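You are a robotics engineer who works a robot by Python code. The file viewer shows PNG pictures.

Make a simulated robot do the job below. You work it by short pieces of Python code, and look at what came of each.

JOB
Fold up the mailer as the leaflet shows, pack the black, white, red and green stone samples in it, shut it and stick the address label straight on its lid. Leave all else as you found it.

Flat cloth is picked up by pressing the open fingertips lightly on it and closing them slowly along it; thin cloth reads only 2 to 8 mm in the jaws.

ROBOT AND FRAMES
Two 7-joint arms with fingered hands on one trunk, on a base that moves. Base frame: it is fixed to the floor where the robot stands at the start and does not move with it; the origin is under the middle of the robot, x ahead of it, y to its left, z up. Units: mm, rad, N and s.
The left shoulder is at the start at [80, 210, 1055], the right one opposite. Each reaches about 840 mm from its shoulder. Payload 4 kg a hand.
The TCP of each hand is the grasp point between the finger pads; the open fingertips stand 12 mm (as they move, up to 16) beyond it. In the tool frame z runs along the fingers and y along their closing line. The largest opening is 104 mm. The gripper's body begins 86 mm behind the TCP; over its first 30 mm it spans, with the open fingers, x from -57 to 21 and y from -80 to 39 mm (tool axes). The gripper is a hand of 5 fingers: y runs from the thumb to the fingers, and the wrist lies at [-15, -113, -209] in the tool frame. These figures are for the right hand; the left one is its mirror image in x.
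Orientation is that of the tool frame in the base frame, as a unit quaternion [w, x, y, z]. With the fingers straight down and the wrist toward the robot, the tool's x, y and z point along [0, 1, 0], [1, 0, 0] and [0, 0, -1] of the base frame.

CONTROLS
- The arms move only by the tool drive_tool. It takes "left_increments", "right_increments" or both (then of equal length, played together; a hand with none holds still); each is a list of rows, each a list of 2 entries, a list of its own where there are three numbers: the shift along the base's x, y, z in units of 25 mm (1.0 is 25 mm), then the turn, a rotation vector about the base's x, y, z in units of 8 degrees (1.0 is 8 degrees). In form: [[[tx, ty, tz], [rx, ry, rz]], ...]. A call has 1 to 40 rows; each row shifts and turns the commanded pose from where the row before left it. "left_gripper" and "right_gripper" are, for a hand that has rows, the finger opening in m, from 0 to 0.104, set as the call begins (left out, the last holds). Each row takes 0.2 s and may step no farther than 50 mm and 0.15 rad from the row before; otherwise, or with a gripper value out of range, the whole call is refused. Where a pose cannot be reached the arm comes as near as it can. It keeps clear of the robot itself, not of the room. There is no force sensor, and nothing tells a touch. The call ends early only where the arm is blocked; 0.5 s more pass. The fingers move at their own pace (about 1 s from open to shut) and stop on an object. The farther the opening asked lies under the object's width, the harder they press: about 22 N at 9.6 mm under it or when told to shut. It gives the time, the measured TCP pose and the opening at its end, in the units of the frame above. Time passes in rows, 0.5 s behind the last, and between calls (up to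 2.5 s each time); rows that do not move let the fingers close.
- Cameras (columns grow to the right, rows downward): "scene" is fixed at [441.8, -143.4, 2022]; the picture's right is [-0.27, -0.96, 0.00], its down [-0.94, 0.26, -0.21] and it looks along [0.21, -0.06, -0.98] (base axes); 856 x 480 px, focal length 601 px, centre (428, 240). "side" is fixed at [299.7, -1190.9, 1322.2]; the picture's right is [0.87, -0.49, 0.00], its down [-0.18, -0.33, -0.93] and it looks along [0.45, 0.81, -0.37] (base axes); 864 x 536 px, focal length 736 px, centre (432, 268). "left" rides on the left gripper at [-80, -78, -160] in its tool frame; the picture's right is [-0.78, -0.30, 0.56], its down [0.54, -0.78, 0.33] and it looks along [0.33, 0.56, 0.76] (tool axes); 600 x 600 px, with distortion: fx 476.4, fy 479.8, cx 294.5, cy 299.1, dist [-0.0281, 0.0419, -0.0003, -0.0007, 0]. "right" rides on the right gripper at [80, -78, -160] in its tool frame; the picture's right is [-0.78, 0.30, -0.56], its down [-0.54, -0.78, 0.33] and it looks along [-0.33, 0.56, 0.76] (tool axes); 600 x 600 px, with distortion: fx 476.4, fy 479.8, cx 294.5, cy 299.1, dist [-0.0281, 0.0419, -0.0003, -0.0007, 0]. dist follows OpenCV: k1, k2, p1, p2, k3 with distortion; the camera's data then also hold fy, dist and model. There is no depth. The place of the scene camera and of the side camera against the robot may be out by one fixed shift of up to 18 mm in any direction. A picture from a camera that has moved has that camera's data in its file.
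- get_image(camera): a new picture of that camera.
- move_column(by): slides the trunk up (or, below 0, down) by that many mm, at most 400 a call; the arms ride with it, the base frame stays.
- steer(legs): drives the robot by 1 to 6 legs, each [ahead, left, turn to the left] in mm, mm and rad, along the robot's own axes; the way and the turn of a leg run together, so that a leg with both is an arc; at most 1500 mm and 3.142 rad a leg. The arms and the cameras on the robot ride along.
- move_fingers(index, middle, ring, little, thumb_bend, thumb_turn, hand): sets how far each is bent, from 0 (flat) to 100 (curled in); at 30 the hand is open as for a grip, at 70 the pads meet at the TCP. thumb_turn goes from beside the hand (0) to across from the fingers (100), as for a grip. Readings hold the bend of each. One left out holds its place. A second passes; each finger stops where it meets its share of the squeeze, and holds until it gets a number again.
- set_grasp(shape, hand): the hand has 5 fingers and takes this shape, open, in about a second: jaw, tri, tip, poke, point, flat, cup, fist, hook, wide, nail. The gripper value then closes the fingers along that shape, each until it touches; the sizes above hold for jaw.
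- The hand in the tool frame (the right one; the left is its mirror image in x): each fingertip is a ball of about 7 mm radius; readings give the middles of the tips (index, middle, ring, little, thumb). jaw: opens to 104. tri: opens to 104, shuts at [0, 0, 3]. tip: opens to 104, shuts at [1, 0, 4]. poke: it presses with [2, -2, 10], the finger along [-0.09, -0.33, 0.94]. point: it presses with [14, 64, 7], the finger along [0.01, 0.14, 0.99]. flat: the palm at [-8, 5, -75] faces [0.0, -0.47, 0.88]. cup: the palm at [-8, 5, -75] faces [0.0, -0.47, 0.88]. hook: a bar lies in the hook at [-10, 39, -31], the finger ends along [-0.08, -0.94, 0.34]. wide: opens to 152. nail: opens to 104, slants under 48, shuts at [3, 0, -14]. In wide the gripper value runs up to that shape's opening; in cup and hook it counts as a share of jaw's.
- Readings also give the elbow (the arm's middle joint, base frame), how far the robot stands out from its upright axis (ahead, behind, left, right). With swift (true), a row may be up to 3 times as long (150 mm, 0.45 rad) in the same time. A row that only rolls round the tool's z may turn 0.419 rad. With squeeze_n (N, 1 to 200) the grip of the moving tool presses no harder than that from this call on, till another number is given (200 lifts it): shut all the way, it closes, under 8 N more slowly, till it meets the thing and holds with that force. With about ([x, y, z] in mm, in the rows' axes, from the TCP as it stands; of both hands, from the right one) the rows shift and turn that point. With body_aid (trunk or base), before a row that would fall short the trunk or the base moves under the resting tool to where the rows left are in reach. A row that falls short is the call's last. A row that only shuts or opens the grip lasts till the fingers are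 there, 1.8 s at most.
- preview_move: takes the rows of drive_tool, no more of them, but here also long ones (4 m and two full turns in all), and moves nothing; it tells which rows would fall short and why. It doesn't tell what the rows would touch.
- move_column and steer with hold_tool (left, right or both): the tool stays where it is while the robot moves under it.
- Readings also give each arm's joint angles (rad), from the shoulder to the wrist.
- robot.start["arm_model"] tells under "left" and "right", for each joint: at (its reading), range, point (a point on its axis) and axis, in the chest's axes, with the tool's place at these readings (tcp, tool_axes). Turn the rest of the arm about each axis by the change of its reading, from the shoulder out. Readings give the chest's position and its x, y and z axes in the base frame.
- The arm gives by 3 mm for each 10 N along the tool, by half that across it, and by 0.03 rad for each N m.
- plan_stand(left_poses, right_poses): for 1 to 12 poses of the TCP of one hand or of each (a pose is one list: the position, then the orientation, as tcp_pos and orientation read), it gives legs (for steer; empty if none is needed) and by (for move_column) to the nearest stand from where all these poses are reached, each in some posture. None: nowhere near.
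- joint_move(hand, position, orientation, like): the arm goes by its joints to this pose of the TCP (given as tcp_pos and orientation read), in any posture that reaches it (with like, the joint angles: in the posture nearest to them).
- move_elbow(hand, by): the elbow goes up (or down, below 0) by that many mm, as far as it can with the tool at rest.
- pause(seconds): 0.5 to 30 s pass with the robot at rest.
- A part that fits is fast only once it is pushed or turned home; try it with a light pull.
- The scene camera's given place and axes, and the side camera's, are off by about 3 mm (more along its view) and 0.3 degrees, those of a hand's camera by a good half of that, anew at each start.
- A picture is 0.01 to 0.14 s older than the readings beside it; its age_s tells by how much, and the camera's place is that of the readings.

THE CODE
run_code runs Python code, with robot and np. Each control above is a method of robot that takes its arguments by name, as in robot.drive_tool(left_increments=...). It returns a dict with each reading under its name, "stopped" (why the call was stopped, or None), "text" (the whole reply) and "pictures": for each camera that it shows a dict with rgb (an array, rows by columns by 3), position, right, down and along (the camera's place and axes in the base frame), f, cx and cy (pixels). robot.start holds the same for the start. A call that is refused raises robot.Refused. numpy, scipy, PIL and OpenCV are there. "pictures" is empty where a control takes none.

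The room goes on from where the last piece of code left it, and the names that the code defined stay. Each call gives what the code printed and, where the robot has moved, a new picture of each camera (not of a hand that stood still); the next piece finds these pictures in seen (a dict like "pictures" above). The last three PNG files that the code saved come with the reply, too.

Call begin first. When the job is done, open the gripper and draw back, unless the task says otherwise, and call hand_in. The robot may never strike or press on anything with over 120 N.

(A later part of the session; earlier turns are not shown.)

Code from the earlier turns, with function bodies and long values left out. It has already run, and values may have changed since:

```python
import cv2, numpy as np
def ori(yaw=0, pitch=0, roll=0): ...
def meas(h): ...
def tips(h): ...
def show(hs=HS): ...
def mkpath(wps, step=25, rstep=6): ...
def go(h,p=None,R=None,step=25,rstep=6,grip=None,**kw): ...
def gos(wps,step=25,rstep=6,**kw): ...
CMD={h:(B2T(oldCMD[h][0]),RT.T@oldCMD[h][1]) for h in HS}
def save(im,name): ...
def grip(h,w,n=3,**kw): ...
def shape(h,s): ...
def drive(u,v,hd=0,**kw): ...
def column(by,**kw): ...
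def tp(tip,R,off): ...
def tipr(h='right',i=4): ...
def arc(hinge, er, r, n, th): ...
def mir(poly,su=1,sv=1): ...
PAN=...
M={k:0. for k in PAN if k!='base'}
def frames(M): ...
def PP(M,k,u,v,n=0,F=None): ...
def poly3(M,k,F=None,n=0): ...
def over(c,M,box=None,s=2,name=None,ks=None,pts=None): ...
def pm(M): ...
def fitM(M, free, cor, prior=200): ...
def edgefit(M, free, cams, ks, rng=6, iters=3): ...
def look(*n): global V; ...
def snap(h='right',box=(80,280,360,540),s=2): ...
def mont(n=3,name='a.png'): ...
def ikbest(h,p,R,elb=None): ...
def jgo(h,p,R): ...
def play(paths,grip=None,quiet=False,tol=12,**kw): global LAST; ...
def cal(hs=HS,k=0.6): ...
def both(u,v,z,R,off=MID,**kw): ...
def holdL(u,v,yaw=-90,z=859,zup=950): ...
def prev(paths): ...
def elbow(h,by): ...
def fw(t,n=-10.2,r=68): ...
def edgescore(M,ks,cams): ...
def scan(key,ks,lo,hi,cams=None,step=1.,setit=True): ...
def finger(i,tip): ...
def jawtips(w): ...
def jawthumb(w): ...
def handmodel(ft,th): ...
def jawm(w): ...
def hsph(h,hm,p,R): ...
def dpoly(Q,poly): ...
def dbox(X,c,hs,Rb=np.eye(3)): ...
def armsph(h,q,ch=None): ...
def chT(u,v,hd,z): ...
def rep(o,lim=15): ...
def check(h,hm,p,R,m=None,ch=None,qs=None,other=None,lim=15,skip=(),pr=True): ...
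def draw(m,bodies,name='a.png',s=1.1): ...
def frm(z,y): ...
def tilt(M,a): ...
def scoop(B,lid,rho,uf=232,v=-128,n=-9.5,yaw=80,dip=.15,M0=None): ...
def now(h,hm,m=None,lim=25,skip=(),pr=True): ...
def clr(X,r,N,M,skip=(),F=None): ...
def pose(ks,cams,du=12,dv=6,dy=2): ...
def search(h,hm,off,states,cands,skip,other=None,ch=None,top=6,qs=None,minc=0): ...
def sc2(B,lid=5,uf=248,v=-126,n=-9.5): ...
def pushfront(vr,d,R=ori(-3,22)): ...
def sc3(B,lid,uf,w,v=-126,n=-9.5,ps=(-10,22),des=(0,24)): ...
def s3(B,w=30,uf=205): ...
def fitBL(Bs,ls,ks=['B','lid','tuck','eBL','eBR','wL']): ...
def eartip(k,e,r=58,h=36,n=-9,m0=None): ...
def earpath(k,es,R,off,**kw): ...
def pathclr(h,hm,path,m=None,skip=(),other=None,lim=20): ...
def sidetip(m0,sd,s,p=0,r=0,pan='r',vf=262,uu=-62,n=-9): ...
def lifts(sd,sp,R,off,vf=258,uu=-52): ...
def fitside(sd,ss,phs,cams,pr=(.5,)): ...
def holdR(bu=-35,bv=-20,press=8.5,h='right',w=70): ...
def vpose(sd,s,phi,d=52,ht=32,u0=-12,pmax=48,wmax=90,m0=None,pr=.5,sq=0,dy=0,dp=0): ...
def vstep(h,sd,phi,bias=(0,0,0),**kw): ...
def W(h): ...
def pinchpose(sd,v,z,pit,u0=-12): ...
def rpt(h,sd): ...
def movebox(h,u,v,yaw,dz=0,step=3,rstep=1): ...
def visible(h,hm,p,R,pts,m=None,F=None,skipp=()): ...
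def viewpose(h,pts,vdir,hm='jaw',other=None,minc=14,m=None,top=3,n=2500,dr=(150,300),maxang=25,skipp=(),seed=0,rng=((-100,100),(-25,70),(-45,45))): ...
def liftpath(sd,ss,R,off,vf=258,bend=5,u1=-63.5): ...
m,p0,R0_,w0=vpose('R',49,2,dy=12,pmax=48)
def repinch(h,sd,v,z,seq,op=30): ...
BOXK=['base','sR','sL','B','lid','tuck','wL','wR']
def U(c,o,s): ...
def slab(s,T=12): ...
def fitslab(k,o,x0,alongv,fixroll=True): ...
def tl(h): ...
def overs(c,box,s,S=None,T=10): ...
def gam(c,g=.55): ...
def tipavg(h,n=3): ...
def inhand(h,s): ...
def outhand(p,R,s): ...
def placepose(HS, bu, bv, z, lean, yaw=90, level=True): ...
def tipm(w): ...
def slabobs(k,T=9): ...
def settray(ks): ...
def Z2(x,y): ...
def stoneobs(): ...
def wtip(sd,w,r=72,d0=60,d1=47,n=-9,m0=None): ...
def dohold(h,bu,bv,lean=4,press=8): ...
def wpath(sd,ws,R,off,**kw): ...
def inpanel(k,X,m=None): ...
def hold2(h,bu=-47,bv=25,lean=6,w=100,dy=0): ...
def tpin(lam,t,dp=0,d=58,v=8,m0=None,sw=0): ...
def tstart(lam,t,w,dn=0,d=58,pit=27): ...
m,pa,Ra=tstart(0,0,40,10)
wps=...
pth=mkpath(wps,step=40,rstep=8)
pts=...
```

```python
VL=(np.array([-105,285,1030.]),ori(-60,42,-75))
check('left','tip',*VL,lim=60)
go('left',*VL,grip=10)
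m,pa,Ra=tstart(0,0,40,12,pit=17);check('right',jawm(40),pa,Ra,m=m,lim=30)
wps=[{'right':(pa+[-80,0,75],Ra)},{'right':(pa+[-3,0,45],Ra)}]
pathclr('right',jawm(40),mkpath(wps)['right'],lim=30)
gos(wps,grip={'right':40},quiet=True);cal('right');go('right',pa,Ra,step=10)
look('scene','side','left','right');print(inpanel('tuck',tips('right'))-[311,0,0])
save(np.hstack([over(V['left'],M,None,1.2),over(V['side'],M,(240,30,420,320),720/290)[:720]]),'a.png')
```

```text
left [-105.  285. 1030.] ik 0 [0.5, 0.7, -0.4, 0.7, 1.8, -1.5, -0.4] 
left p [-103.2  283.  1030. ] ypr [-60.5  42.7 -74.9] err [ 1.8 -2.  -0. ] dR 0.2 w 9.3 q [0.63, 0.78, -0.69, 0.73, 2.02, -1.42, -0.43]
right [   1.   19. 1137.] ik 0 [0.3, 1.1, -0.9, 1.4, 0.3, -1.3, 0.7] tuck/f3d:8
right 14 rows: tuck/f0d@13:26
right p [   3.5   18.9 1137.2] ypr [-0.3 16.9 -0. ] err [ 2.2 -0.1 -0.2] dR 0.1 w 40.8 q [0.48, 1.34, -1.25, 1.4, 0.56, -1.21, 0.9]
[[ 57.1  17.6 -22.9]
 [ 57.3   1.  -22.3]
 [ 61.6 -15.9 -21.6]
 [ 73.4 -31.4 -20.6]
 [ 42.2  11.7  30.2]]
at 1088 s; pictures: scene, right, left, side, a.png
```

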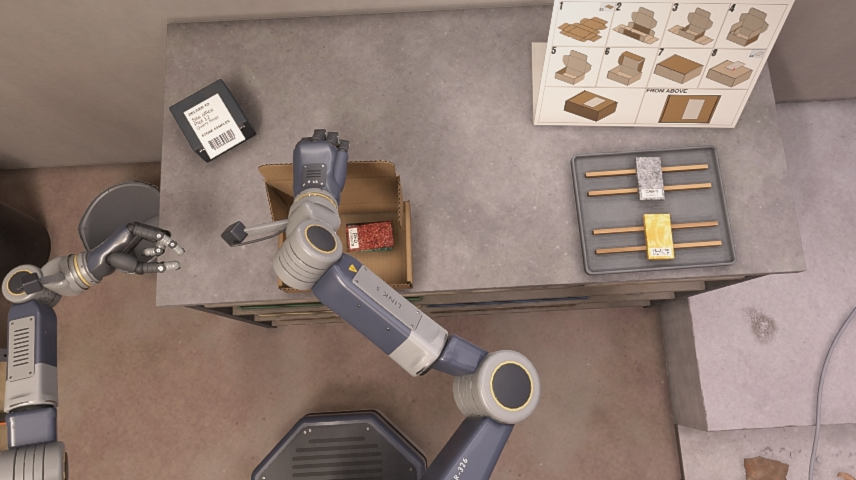

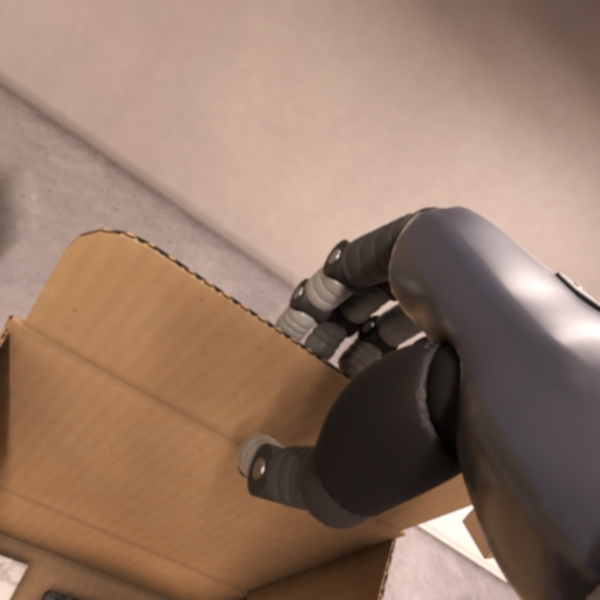

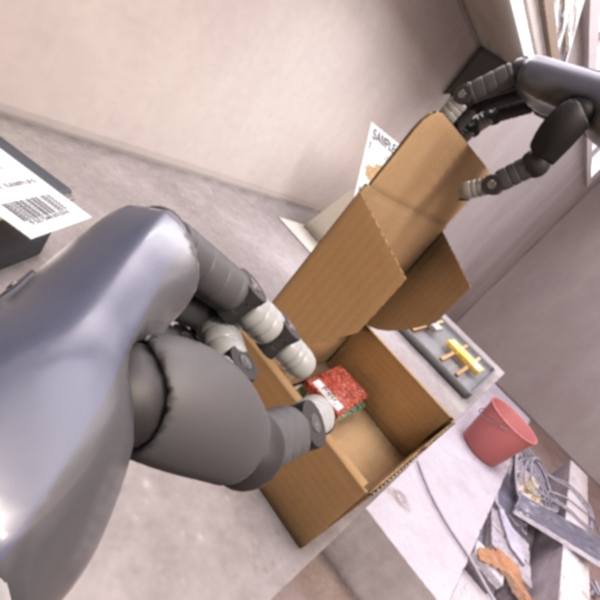

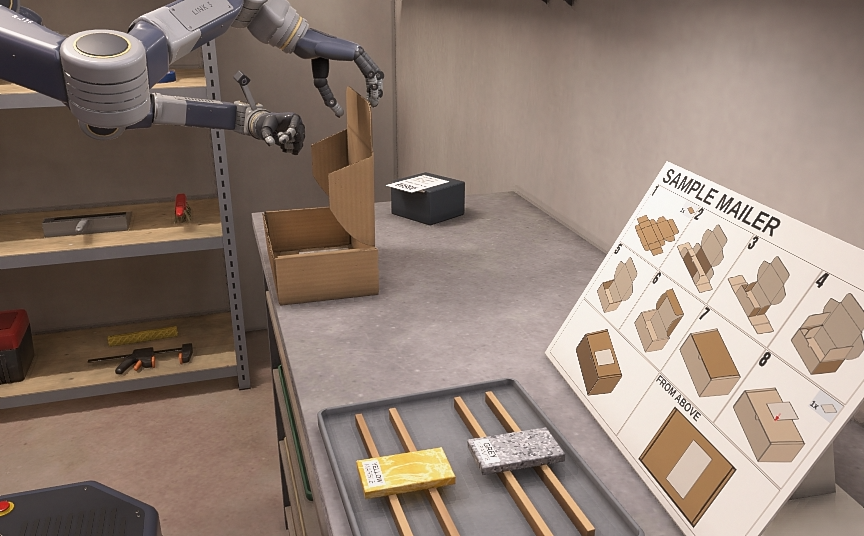

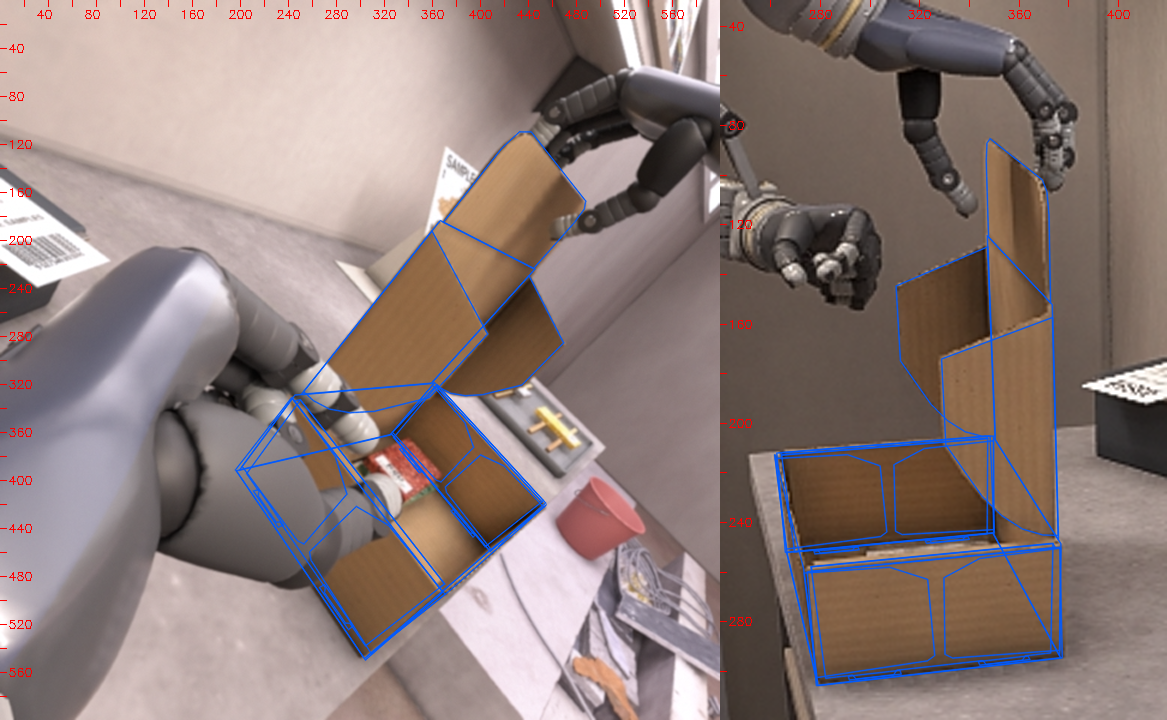

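```python
def fitLT(l0,t0,cams=('left','side'),dl=8,dt=12,ks=('lid','tuck','wL','wR'),show_=True):
    cs=[V[c] for c in cams];best=[]
    for l in np.arange(l0-dl,l0+dl+.1,1):
        best.append((edgescore({**M,'lid':l+2},['lid','wL','wR'],cs),l))
    l=max(best)[1];best=[(edgescore({**M,'lid':a+2,'tuck':b},list(ks),cs),a,b) for a in np.arange(l-1.5,l+1.6,.5) for b in np.arange(t0-dt,t0+dt+.1,1)]
    s,l,t=max(best);M['lid']=float(l+2);M['tuck']=float(t);print('lam %.1f tuck %.1f'%(l,t))
    if show_: save(np.hstack([over(V['left'],M,(180,60,540,480),720/420)[:720],over(V['side'],M,(240,70,420,320),720/250)[:720]]),'a.png')
    return l,t
cal('right')
path=[]
for lam,t,pit,dn in ((0,0,17,2),(4,1,19,0),(8,2,21,0),(12,3.5,23,0)): path.append({'right':tstart(lam,t,40,dn,d=56,pit=pit)[1:]})
gos(path,step=6,quiet=True)
m,p,R=tpin(17,6,1,d=55);print(p,CMD['right'][0]);go('right',p,R,step=4,quiet=True)
grip('right',0,n=6,squeeze_n=18);show(['right'])
look('scene','side','left','right');fitLT(17,6);print(inpanel('tuck',tips('right'))-[311,0,0])
```

```text
[ -60.6   19.4 1130.6] [ -57.4   19.4 1129.6]
right p [ -61.    18.6 1130.3] ypr [-0.4 24.   0.1] err [-0.4 -0.8 -0.3] dR 0.1 w 8.4 q [0.62, 1.24, -1.35, 1.76, 0.35, -1.29, 1.08]
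lam 16.0 tuck 1.0
[[ 56.6  16.9  -4.9]
 [ 56.2   0.1  -5.2]
 [ 60.5 -15.6  -7. ]
 [ 71.2 -32.1  -4.8]
 [ 58.4  12.    7.9]]
at 1095 s; pictures: scene, right, side, a.png
```

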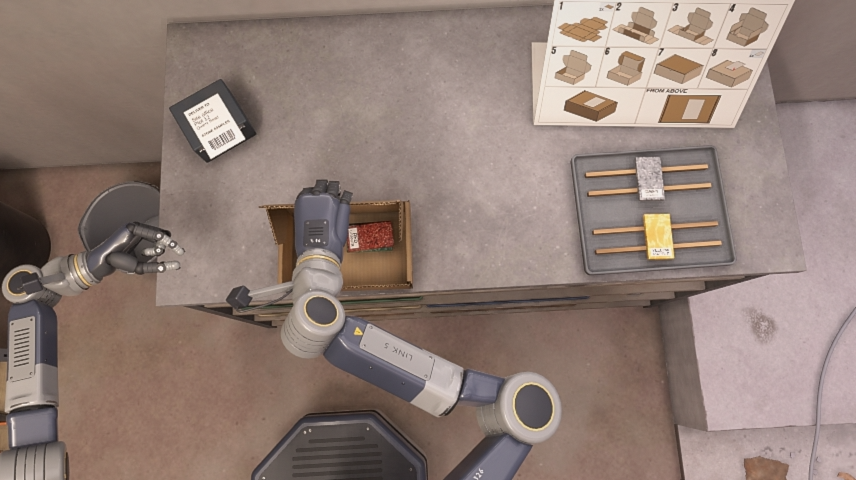

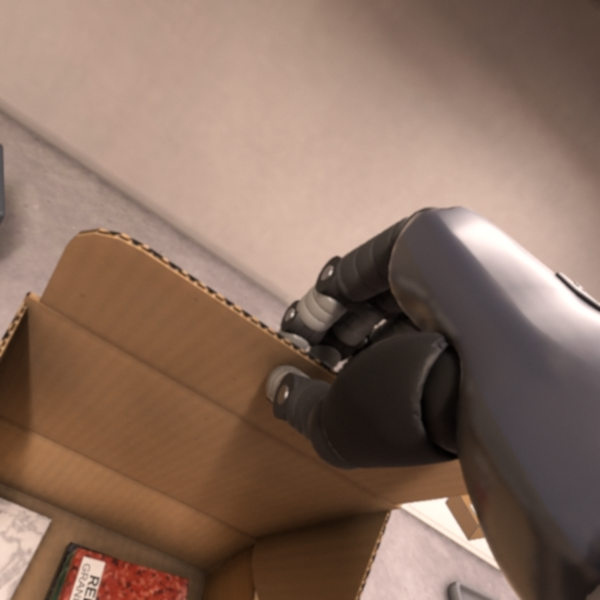

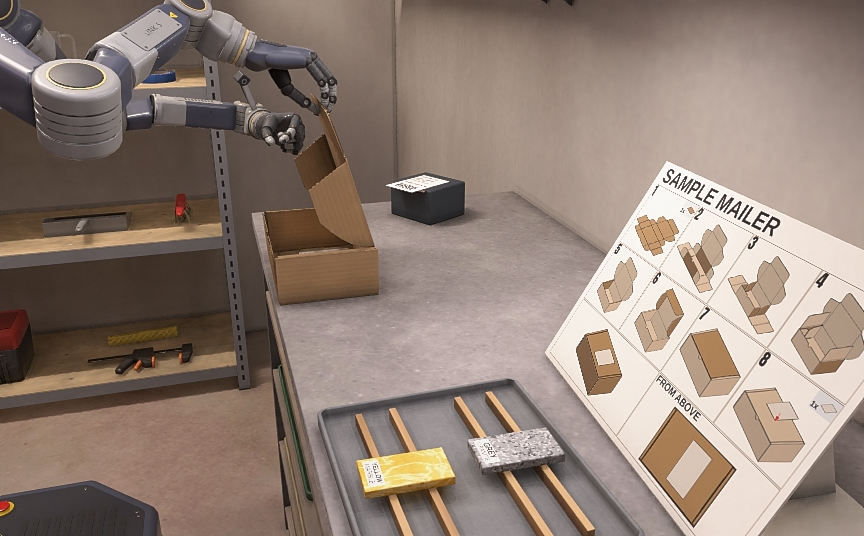

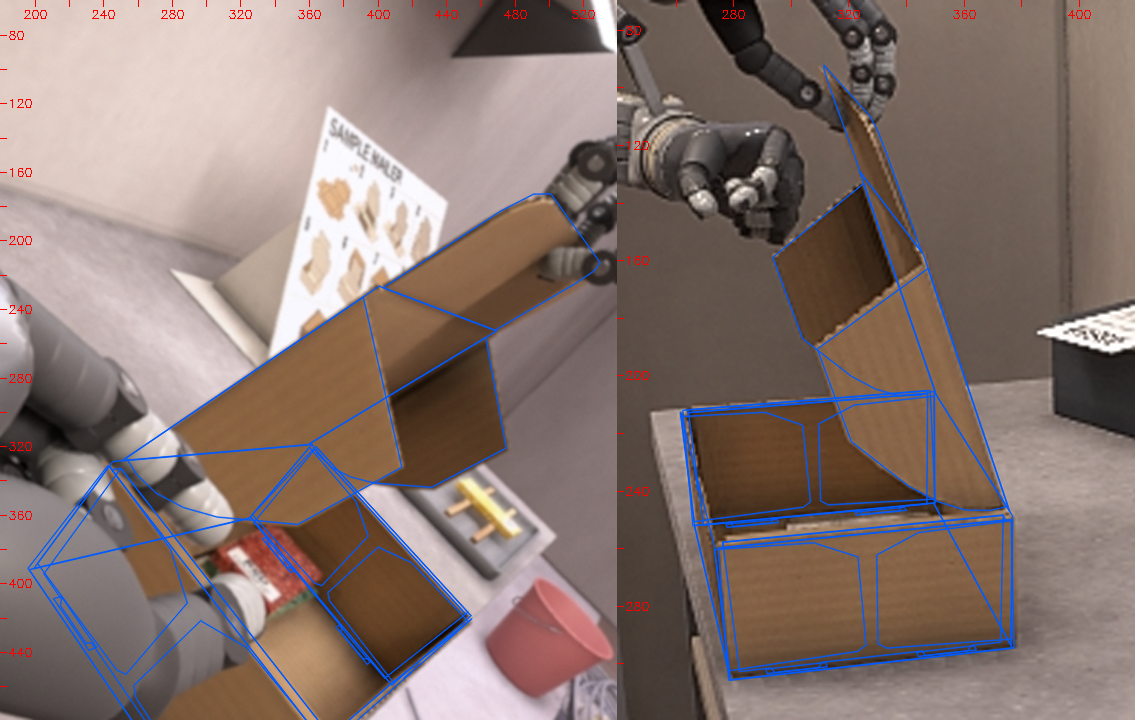

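```python
def tuckpath(keys,n_per=None,dstep=3.,**kw):
    out=[]
    for a,b in zip(keys[:-1],keys[1:]):
        a=np.array(a,float);b=np.array(b,float);n=int(np.ceil(max(abs(b-a)[0]*1.5,abs(b-a)[1],abs((b-a).sum()))/dstep))
        for s in np.linspace(0,1,n+1)[1:]: out.append(tpin(*(a+(b-a)*s),**kw)[1:])
    return {'right':out}
play(tuckpath([(17,6,1),(20,10,10),(18,20,10),(16,30,8)],d=55))
look('scene','side','left','right');fitLT(17,20,dt=20);print(inpanel('tuck',tips('right'))-[311,0,0])
```

```text
right p [ -77.3   18.6 1119.2] ypr [-0.3 54.2 -0.1] err [ 0.1 -1.   1.2] dR 0.2 w 8.8 q [0.81, 0.93, -1.71, 1.87, -0.64, -1.09, 1.5]
lam 20.5 tuck 5.0
[[ 58.   16.8  -5.4]
 [ 57.9   0.9  -4.6]
 [ 62.5 -15.7  -6. ]
 [ 72.3 -31.9  -1.3]
 [ 55.1  11.8   7.1]]
at 1098 s; pictures: scene, right, side, a.png
```

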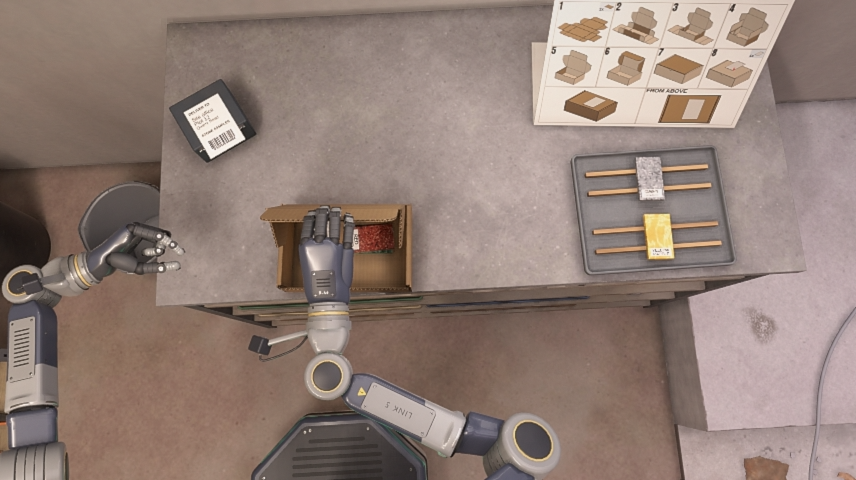

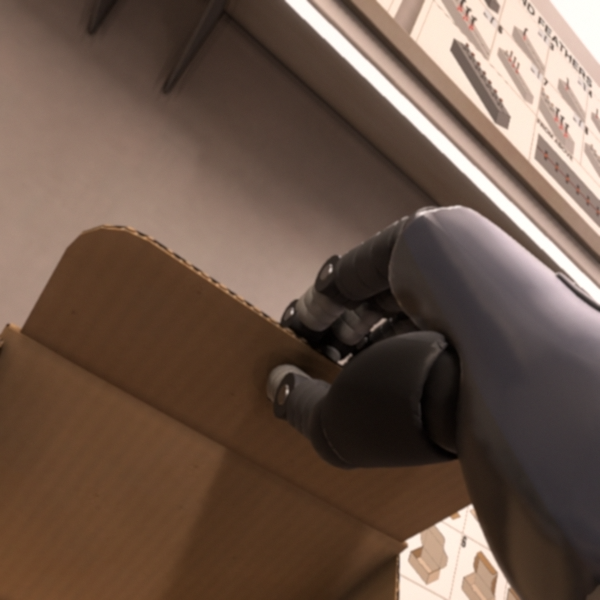

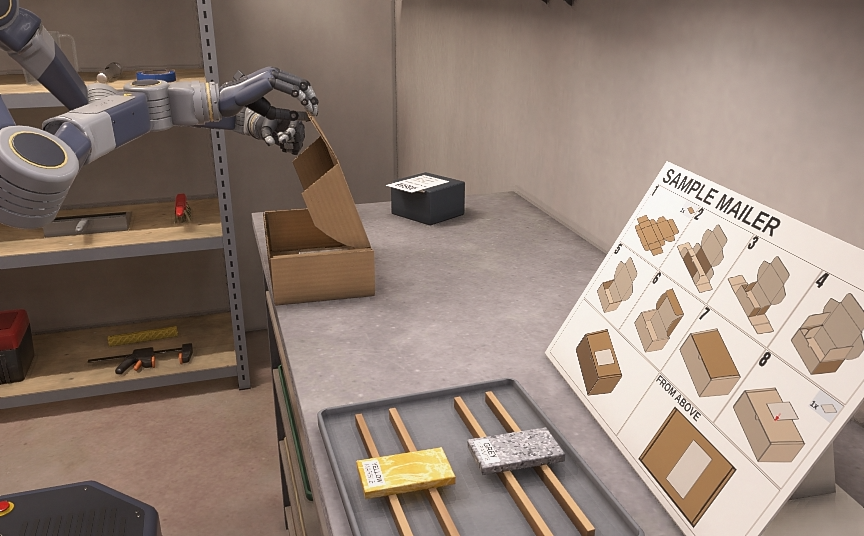

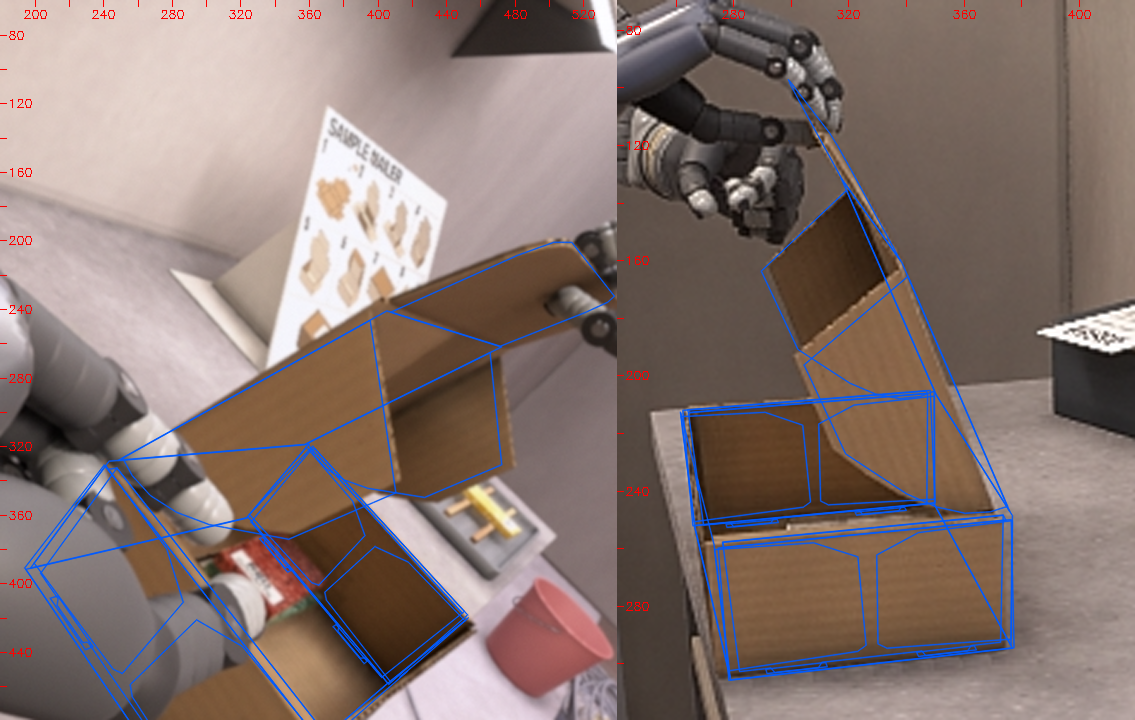

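```python
Msave=dict(M)
pose(BOXK,['scene','side','left'],du=12,dv=4,dy=2)
scan('tu',BOXK,-6,6,['side','left','scene'],step=.25,setit=False)
fitLT(18,10,dt=15,show_=False)
save(np.hstack([over(V['left'],M,(180,60,600,560),720/500)[:720],over(V['side'],M,(240,70,420,320),720/250)[:720]]),'a.png')
save(np.hstack([over(V['side'],None,(320,195,390,265),10),over(V['left'],None,(300,300,400,400),7)]),'b.png')
save(over(V['scene'],M,(240,170,440,310),6),'c.png')
```

```text
pose {'u': -76.5, 'v': 9.0, 'yaw': -2.9}
tu [(0.25, 166.6)]
lam 19.5 tuck 10.0
at 1098 s; pictures: a.png, b.png, c.png
```

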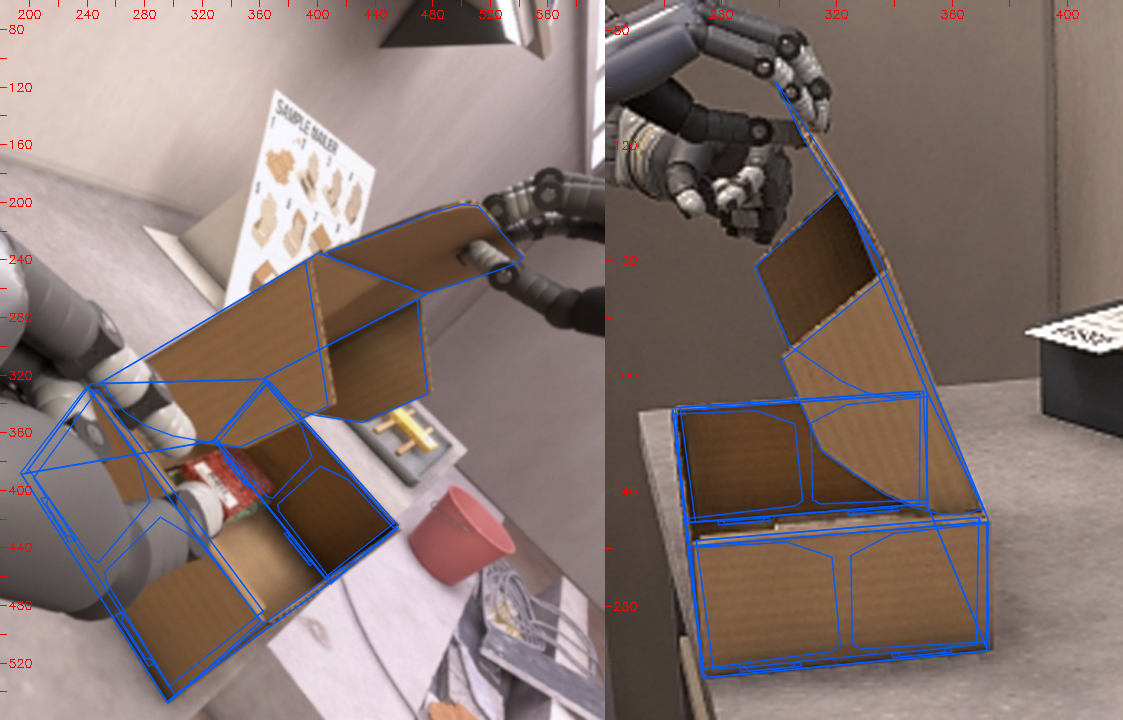

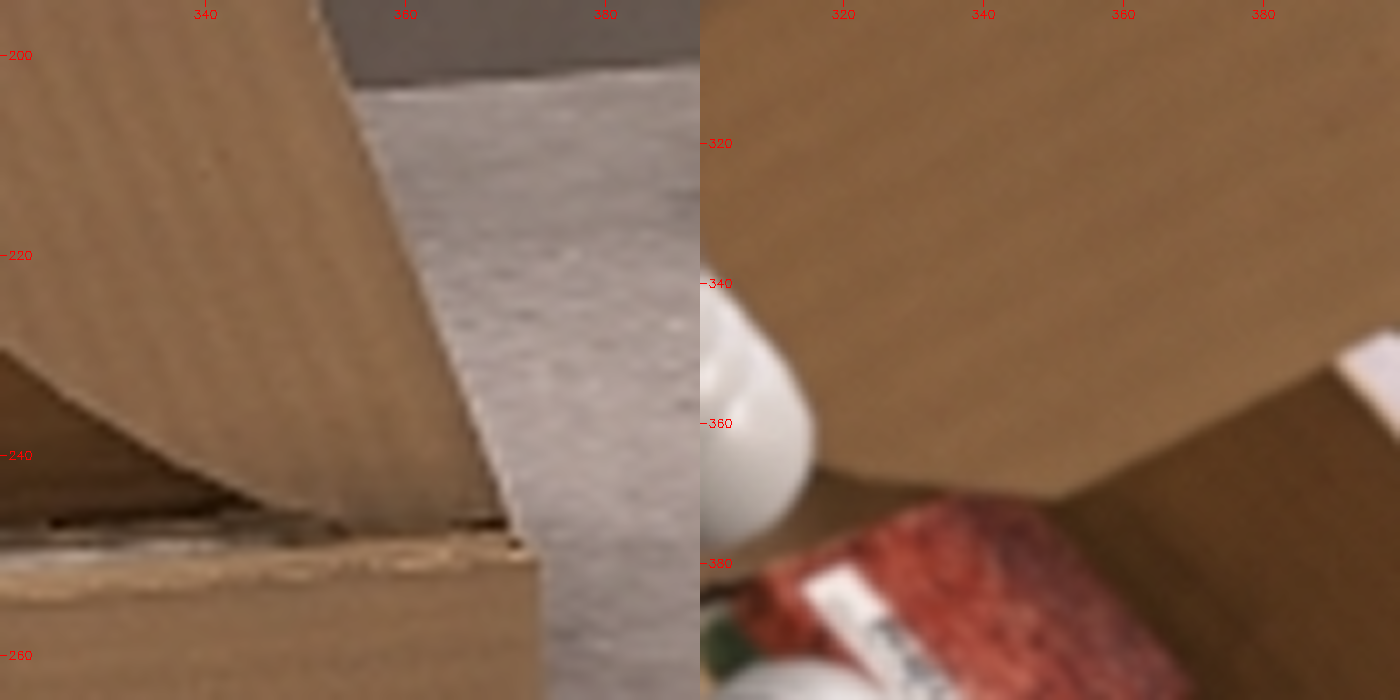

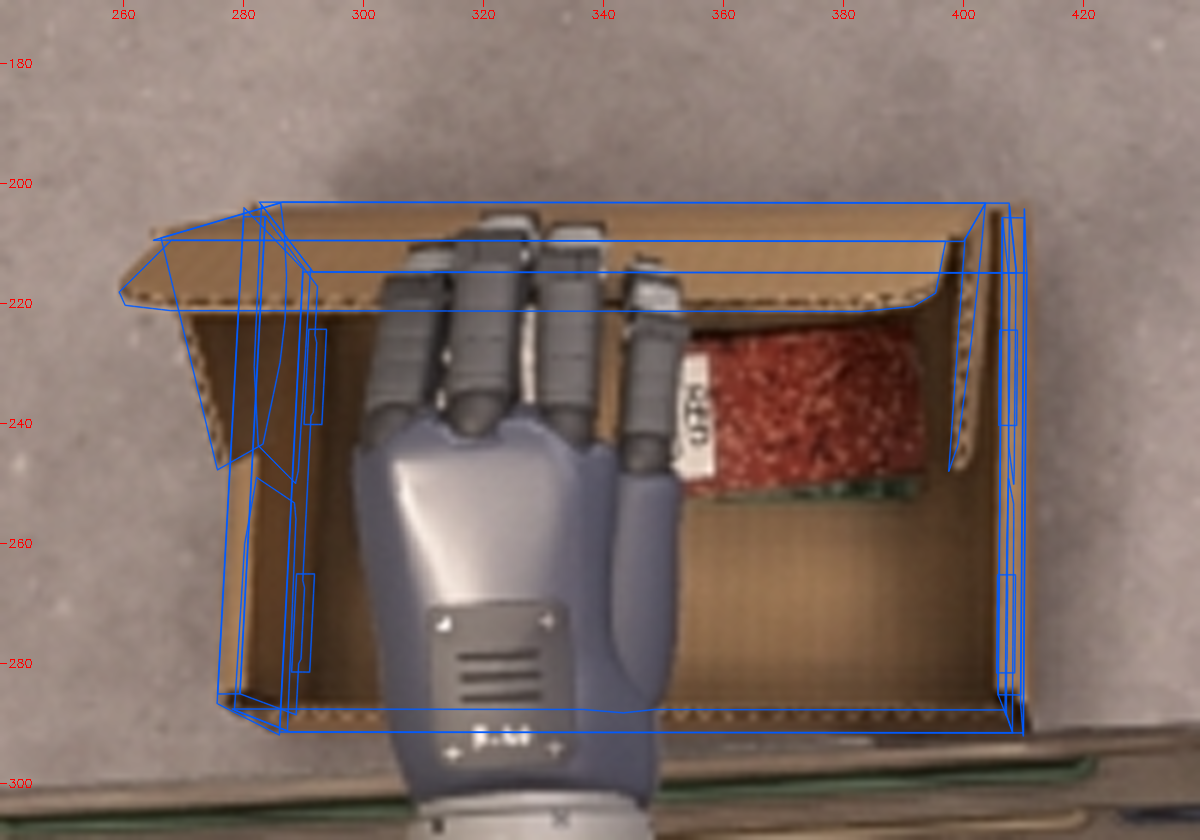

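```python
MP=dict(Msave)
play(tuckpath([(16,30,8),(14,40,1),(12,50,-4)],d=55,m0=MP,dstep=2))
look('scene','side','left','right');pose(BOXK,['scene','side','left'],du=6,dv=4,dy=2);fitLT(15,35,dt=25);print(inpanel('tuck',tips('right'))-[311,0,0])
```

```text
right p [ -77.4   19.2 1114.7] ypr [-0.1 58.8 -0.4] err [-1.4 -0.3  6.7] dR 0.9 w 9.1 q [0.83, 0.88, -1.76, 1.83, -0.81, -1.06, 1.59]
pose {'u': -75.5, 'v': 7.0, 'yaw': -3.3}
lam 17.5 tuck 19.0
[[ 55.8  17.4  -7.4]
 [ 55.6   1.9  -8. ]
 [ 59.2 -14.1  -8.5]
 [ 67.7 -30.4  -7.2]
 [ 54.1  12.1   4.1]]
at 1100 s; pictures: scene, right, side, a.png
```

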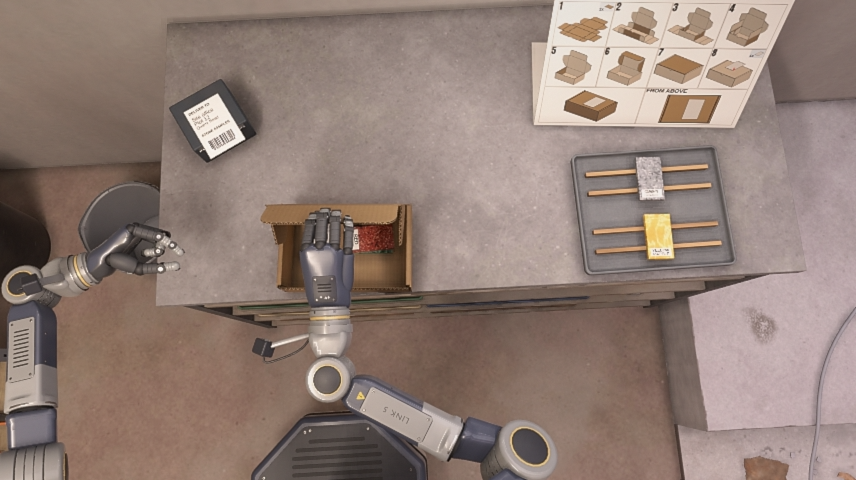

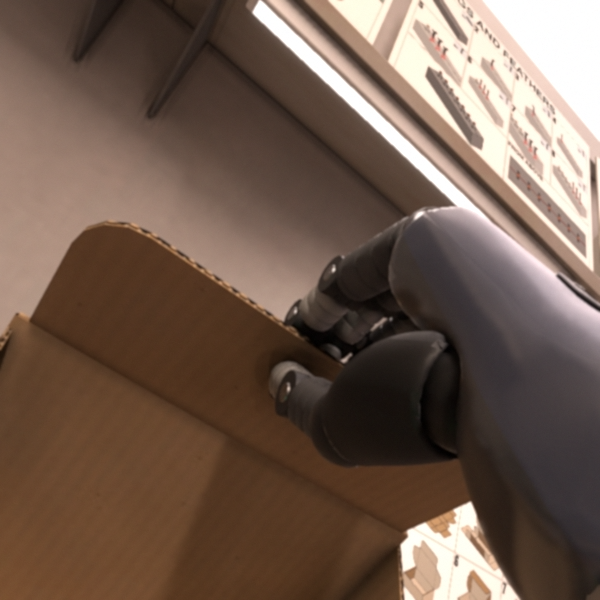

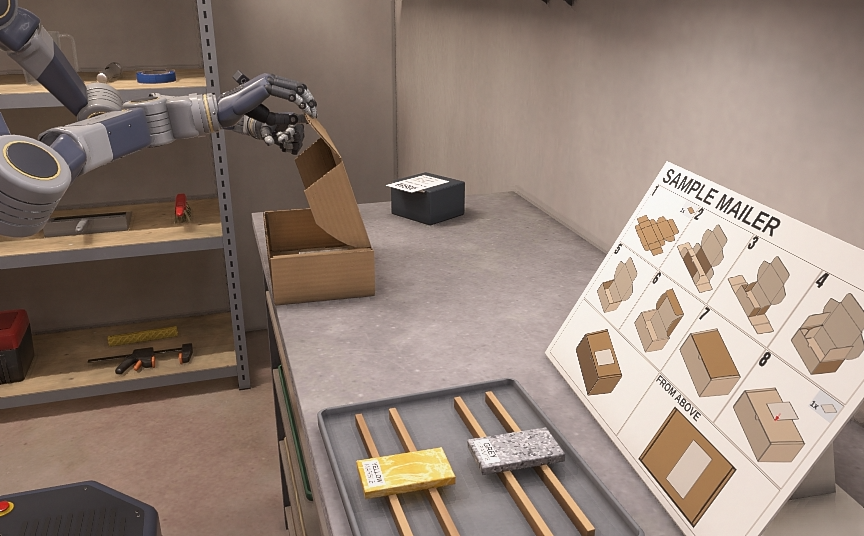

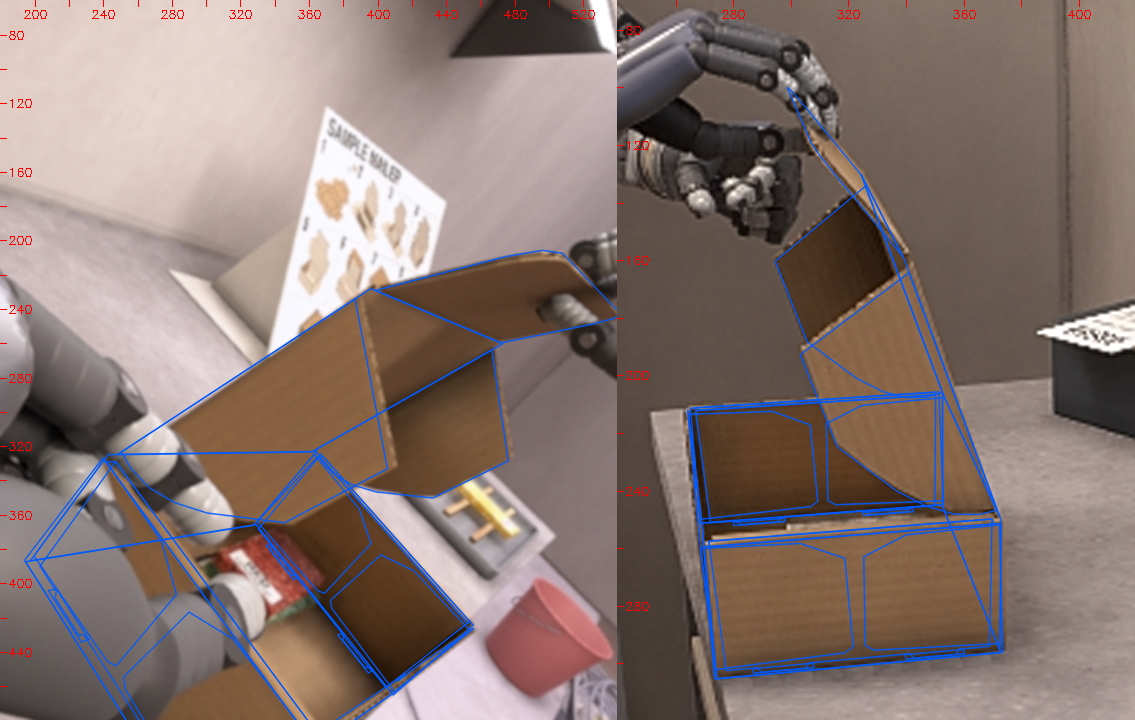

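```python
keys=[(12,50,-4),(12,54,-6),(12,58,-8),(12,62,-10),(12,66,-12),(11,70,-12)]
for a,b in zip(keys[:-1],keys[1:]):
    play(tuckpath([a,b],d=55,m0=MP,dstep=2),quiet=True,tol=15);e=meas('right')[0]-CMD['right'][0];print(b,e.round(1));last=b
    if np.linalg.norm(e)>10: break
look('scene','side','left','right');pose(BOXK,['scene','side','left'],du=6,dv=4,dy=2);fitLT(14,50,dt=28);print(inpanel('tuck',tips('right'))-[311,0,0])
```

```text
(12, 54, -6) [-3.6  0.3  5.3]
(12, 58, -8) [-1.5 -0.   5.1]
(12, 62, -10) [-1.9 -0.8  4.4]
(12, 66, -12) [-1.8  0.2  3.2]
(11, 70, -12) [-2.7 -0.6  3.6]
pose {'u': -73.0, 'v': 7.5, 'yaw': -4.6}
lam 12.5 tuck 57.0
[[ 56.2  15.3  -6.8]
 [ 55.8   0.1  -7.5]
 [ 58.2 -15.2  -9.4]
 [ 68.  -33.9  -8.3]
 [ 59.9  10.7   6.4]]
at 1105 s; pictures: scene, right, side, a.png
```

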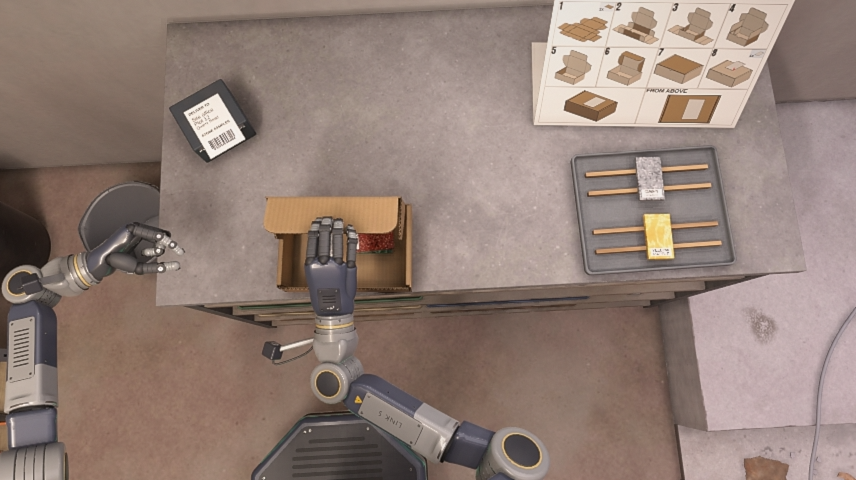

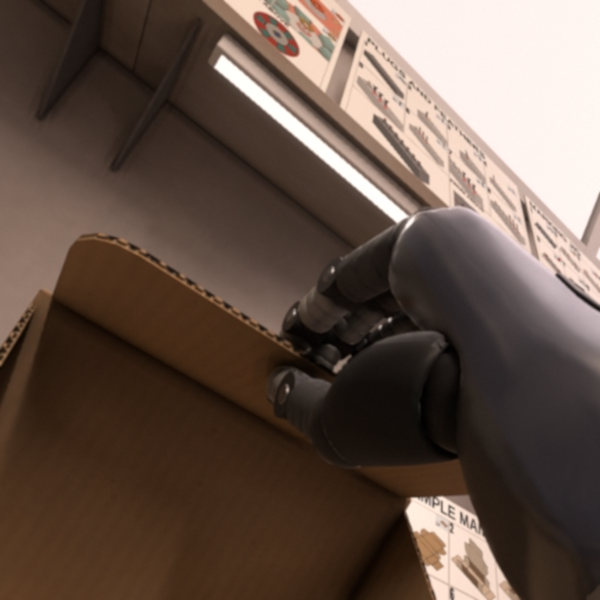

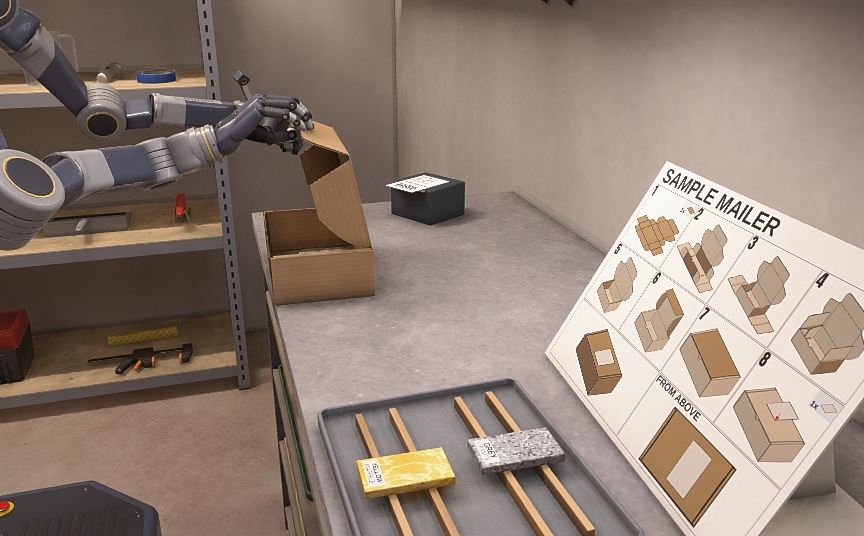

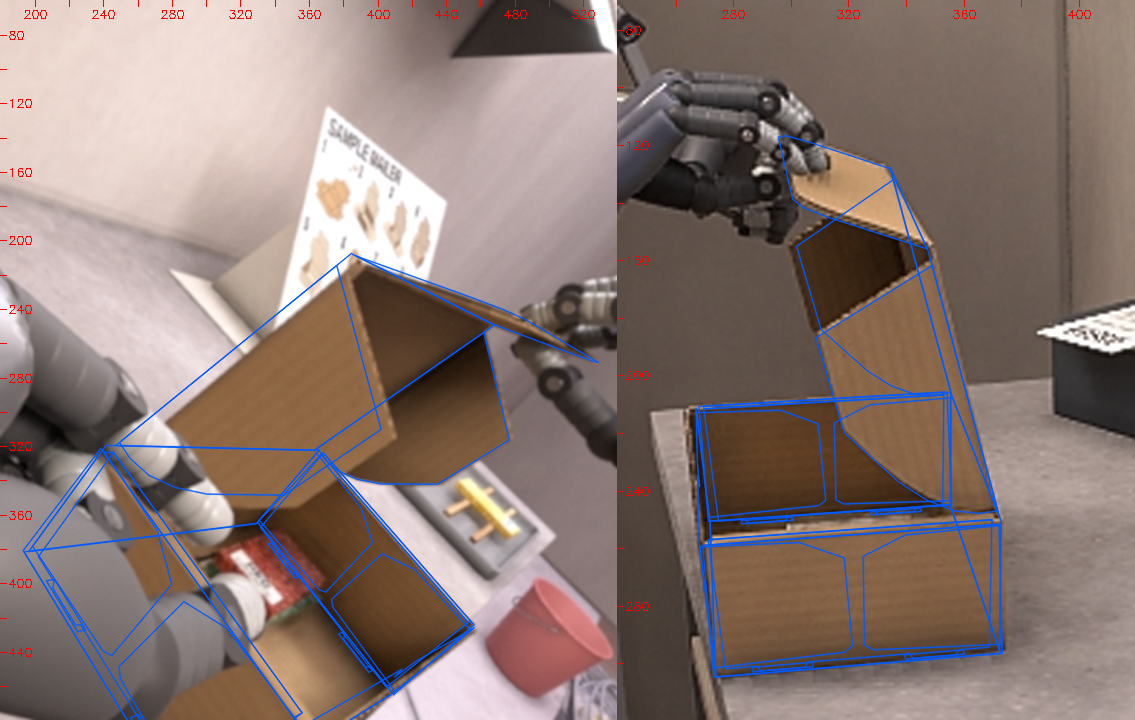

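```python
M.update(u=-77.5,v=8.5,yaw=-2.3)
keys=[(11,70,-12),(8,85,-12),(5,95,-12),(3,102,-13)]
for a,b in zip(keys[:-1],keys[1:]):
    play(tuckpath([a,b],d=55,m0=MP,dstep=2.5),quiet=True,tol=15);e=meas('right')[0]-CMD['right'][0];print(b,e.round(1));last=b
look('scene','side','left','right')
def fitall(keys,ks,cams,steps=(1,.5,.25),it=3):
    cs=[V[c] for c in cams];m=dict(M);sc={'yaw':.4}
    for st in steps:
        for _ in range(it):
            for k in keys:
                c=[{**m,k:m[k]+d*st*sc.get(k,1)} for d in (-2,-1,0,1,2)];m=c[int(np.argmax([edgescore(x,ks,cs) for x in c]))]
    M.update(m);print({k:round(float(M[k]),1) for k in keys})
fitLT(5,92,dt=15,show_=False);fitall(['u','v','yaw','lid','tuck'],BOXK+['lid','tuck','wL','wR'],['scene','side','left'],steps=(.7,.3),it=2);fitLT(M['lid']-2,M['tuck'],dl=2,dt=4);print(inpanel('tuck',tips('right'))-[311,0,0])
save(over(V['scene'],M,(240,150,440,310),5),'c.png')
```

```text
(8, 85, -12) [-2.9  0.6  3.1]
(5, 95, -12) [-0.8 -0.4  1.6]
(3, 102, -13) [-2.  -0.7  1.9]
lam 2.5 tuck 96.0
{'u': -77.2, 'v': 8.8, 'yaw': -2.6, 'lid': 4.5, 'tuck': 94.7}
lam 3.0 tuck 93.7
[[ 52.6  16.2  -6.6]
 [ 52.5  -0.3  -8.1]
 [ 55.2 -15.7  -9.9]
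 [ 65.9 -31.9  -7.4]
 [ 56.1  10.8   6.2]]
at 1108 s; pictures: scene, right, side, a.png, c.png
```

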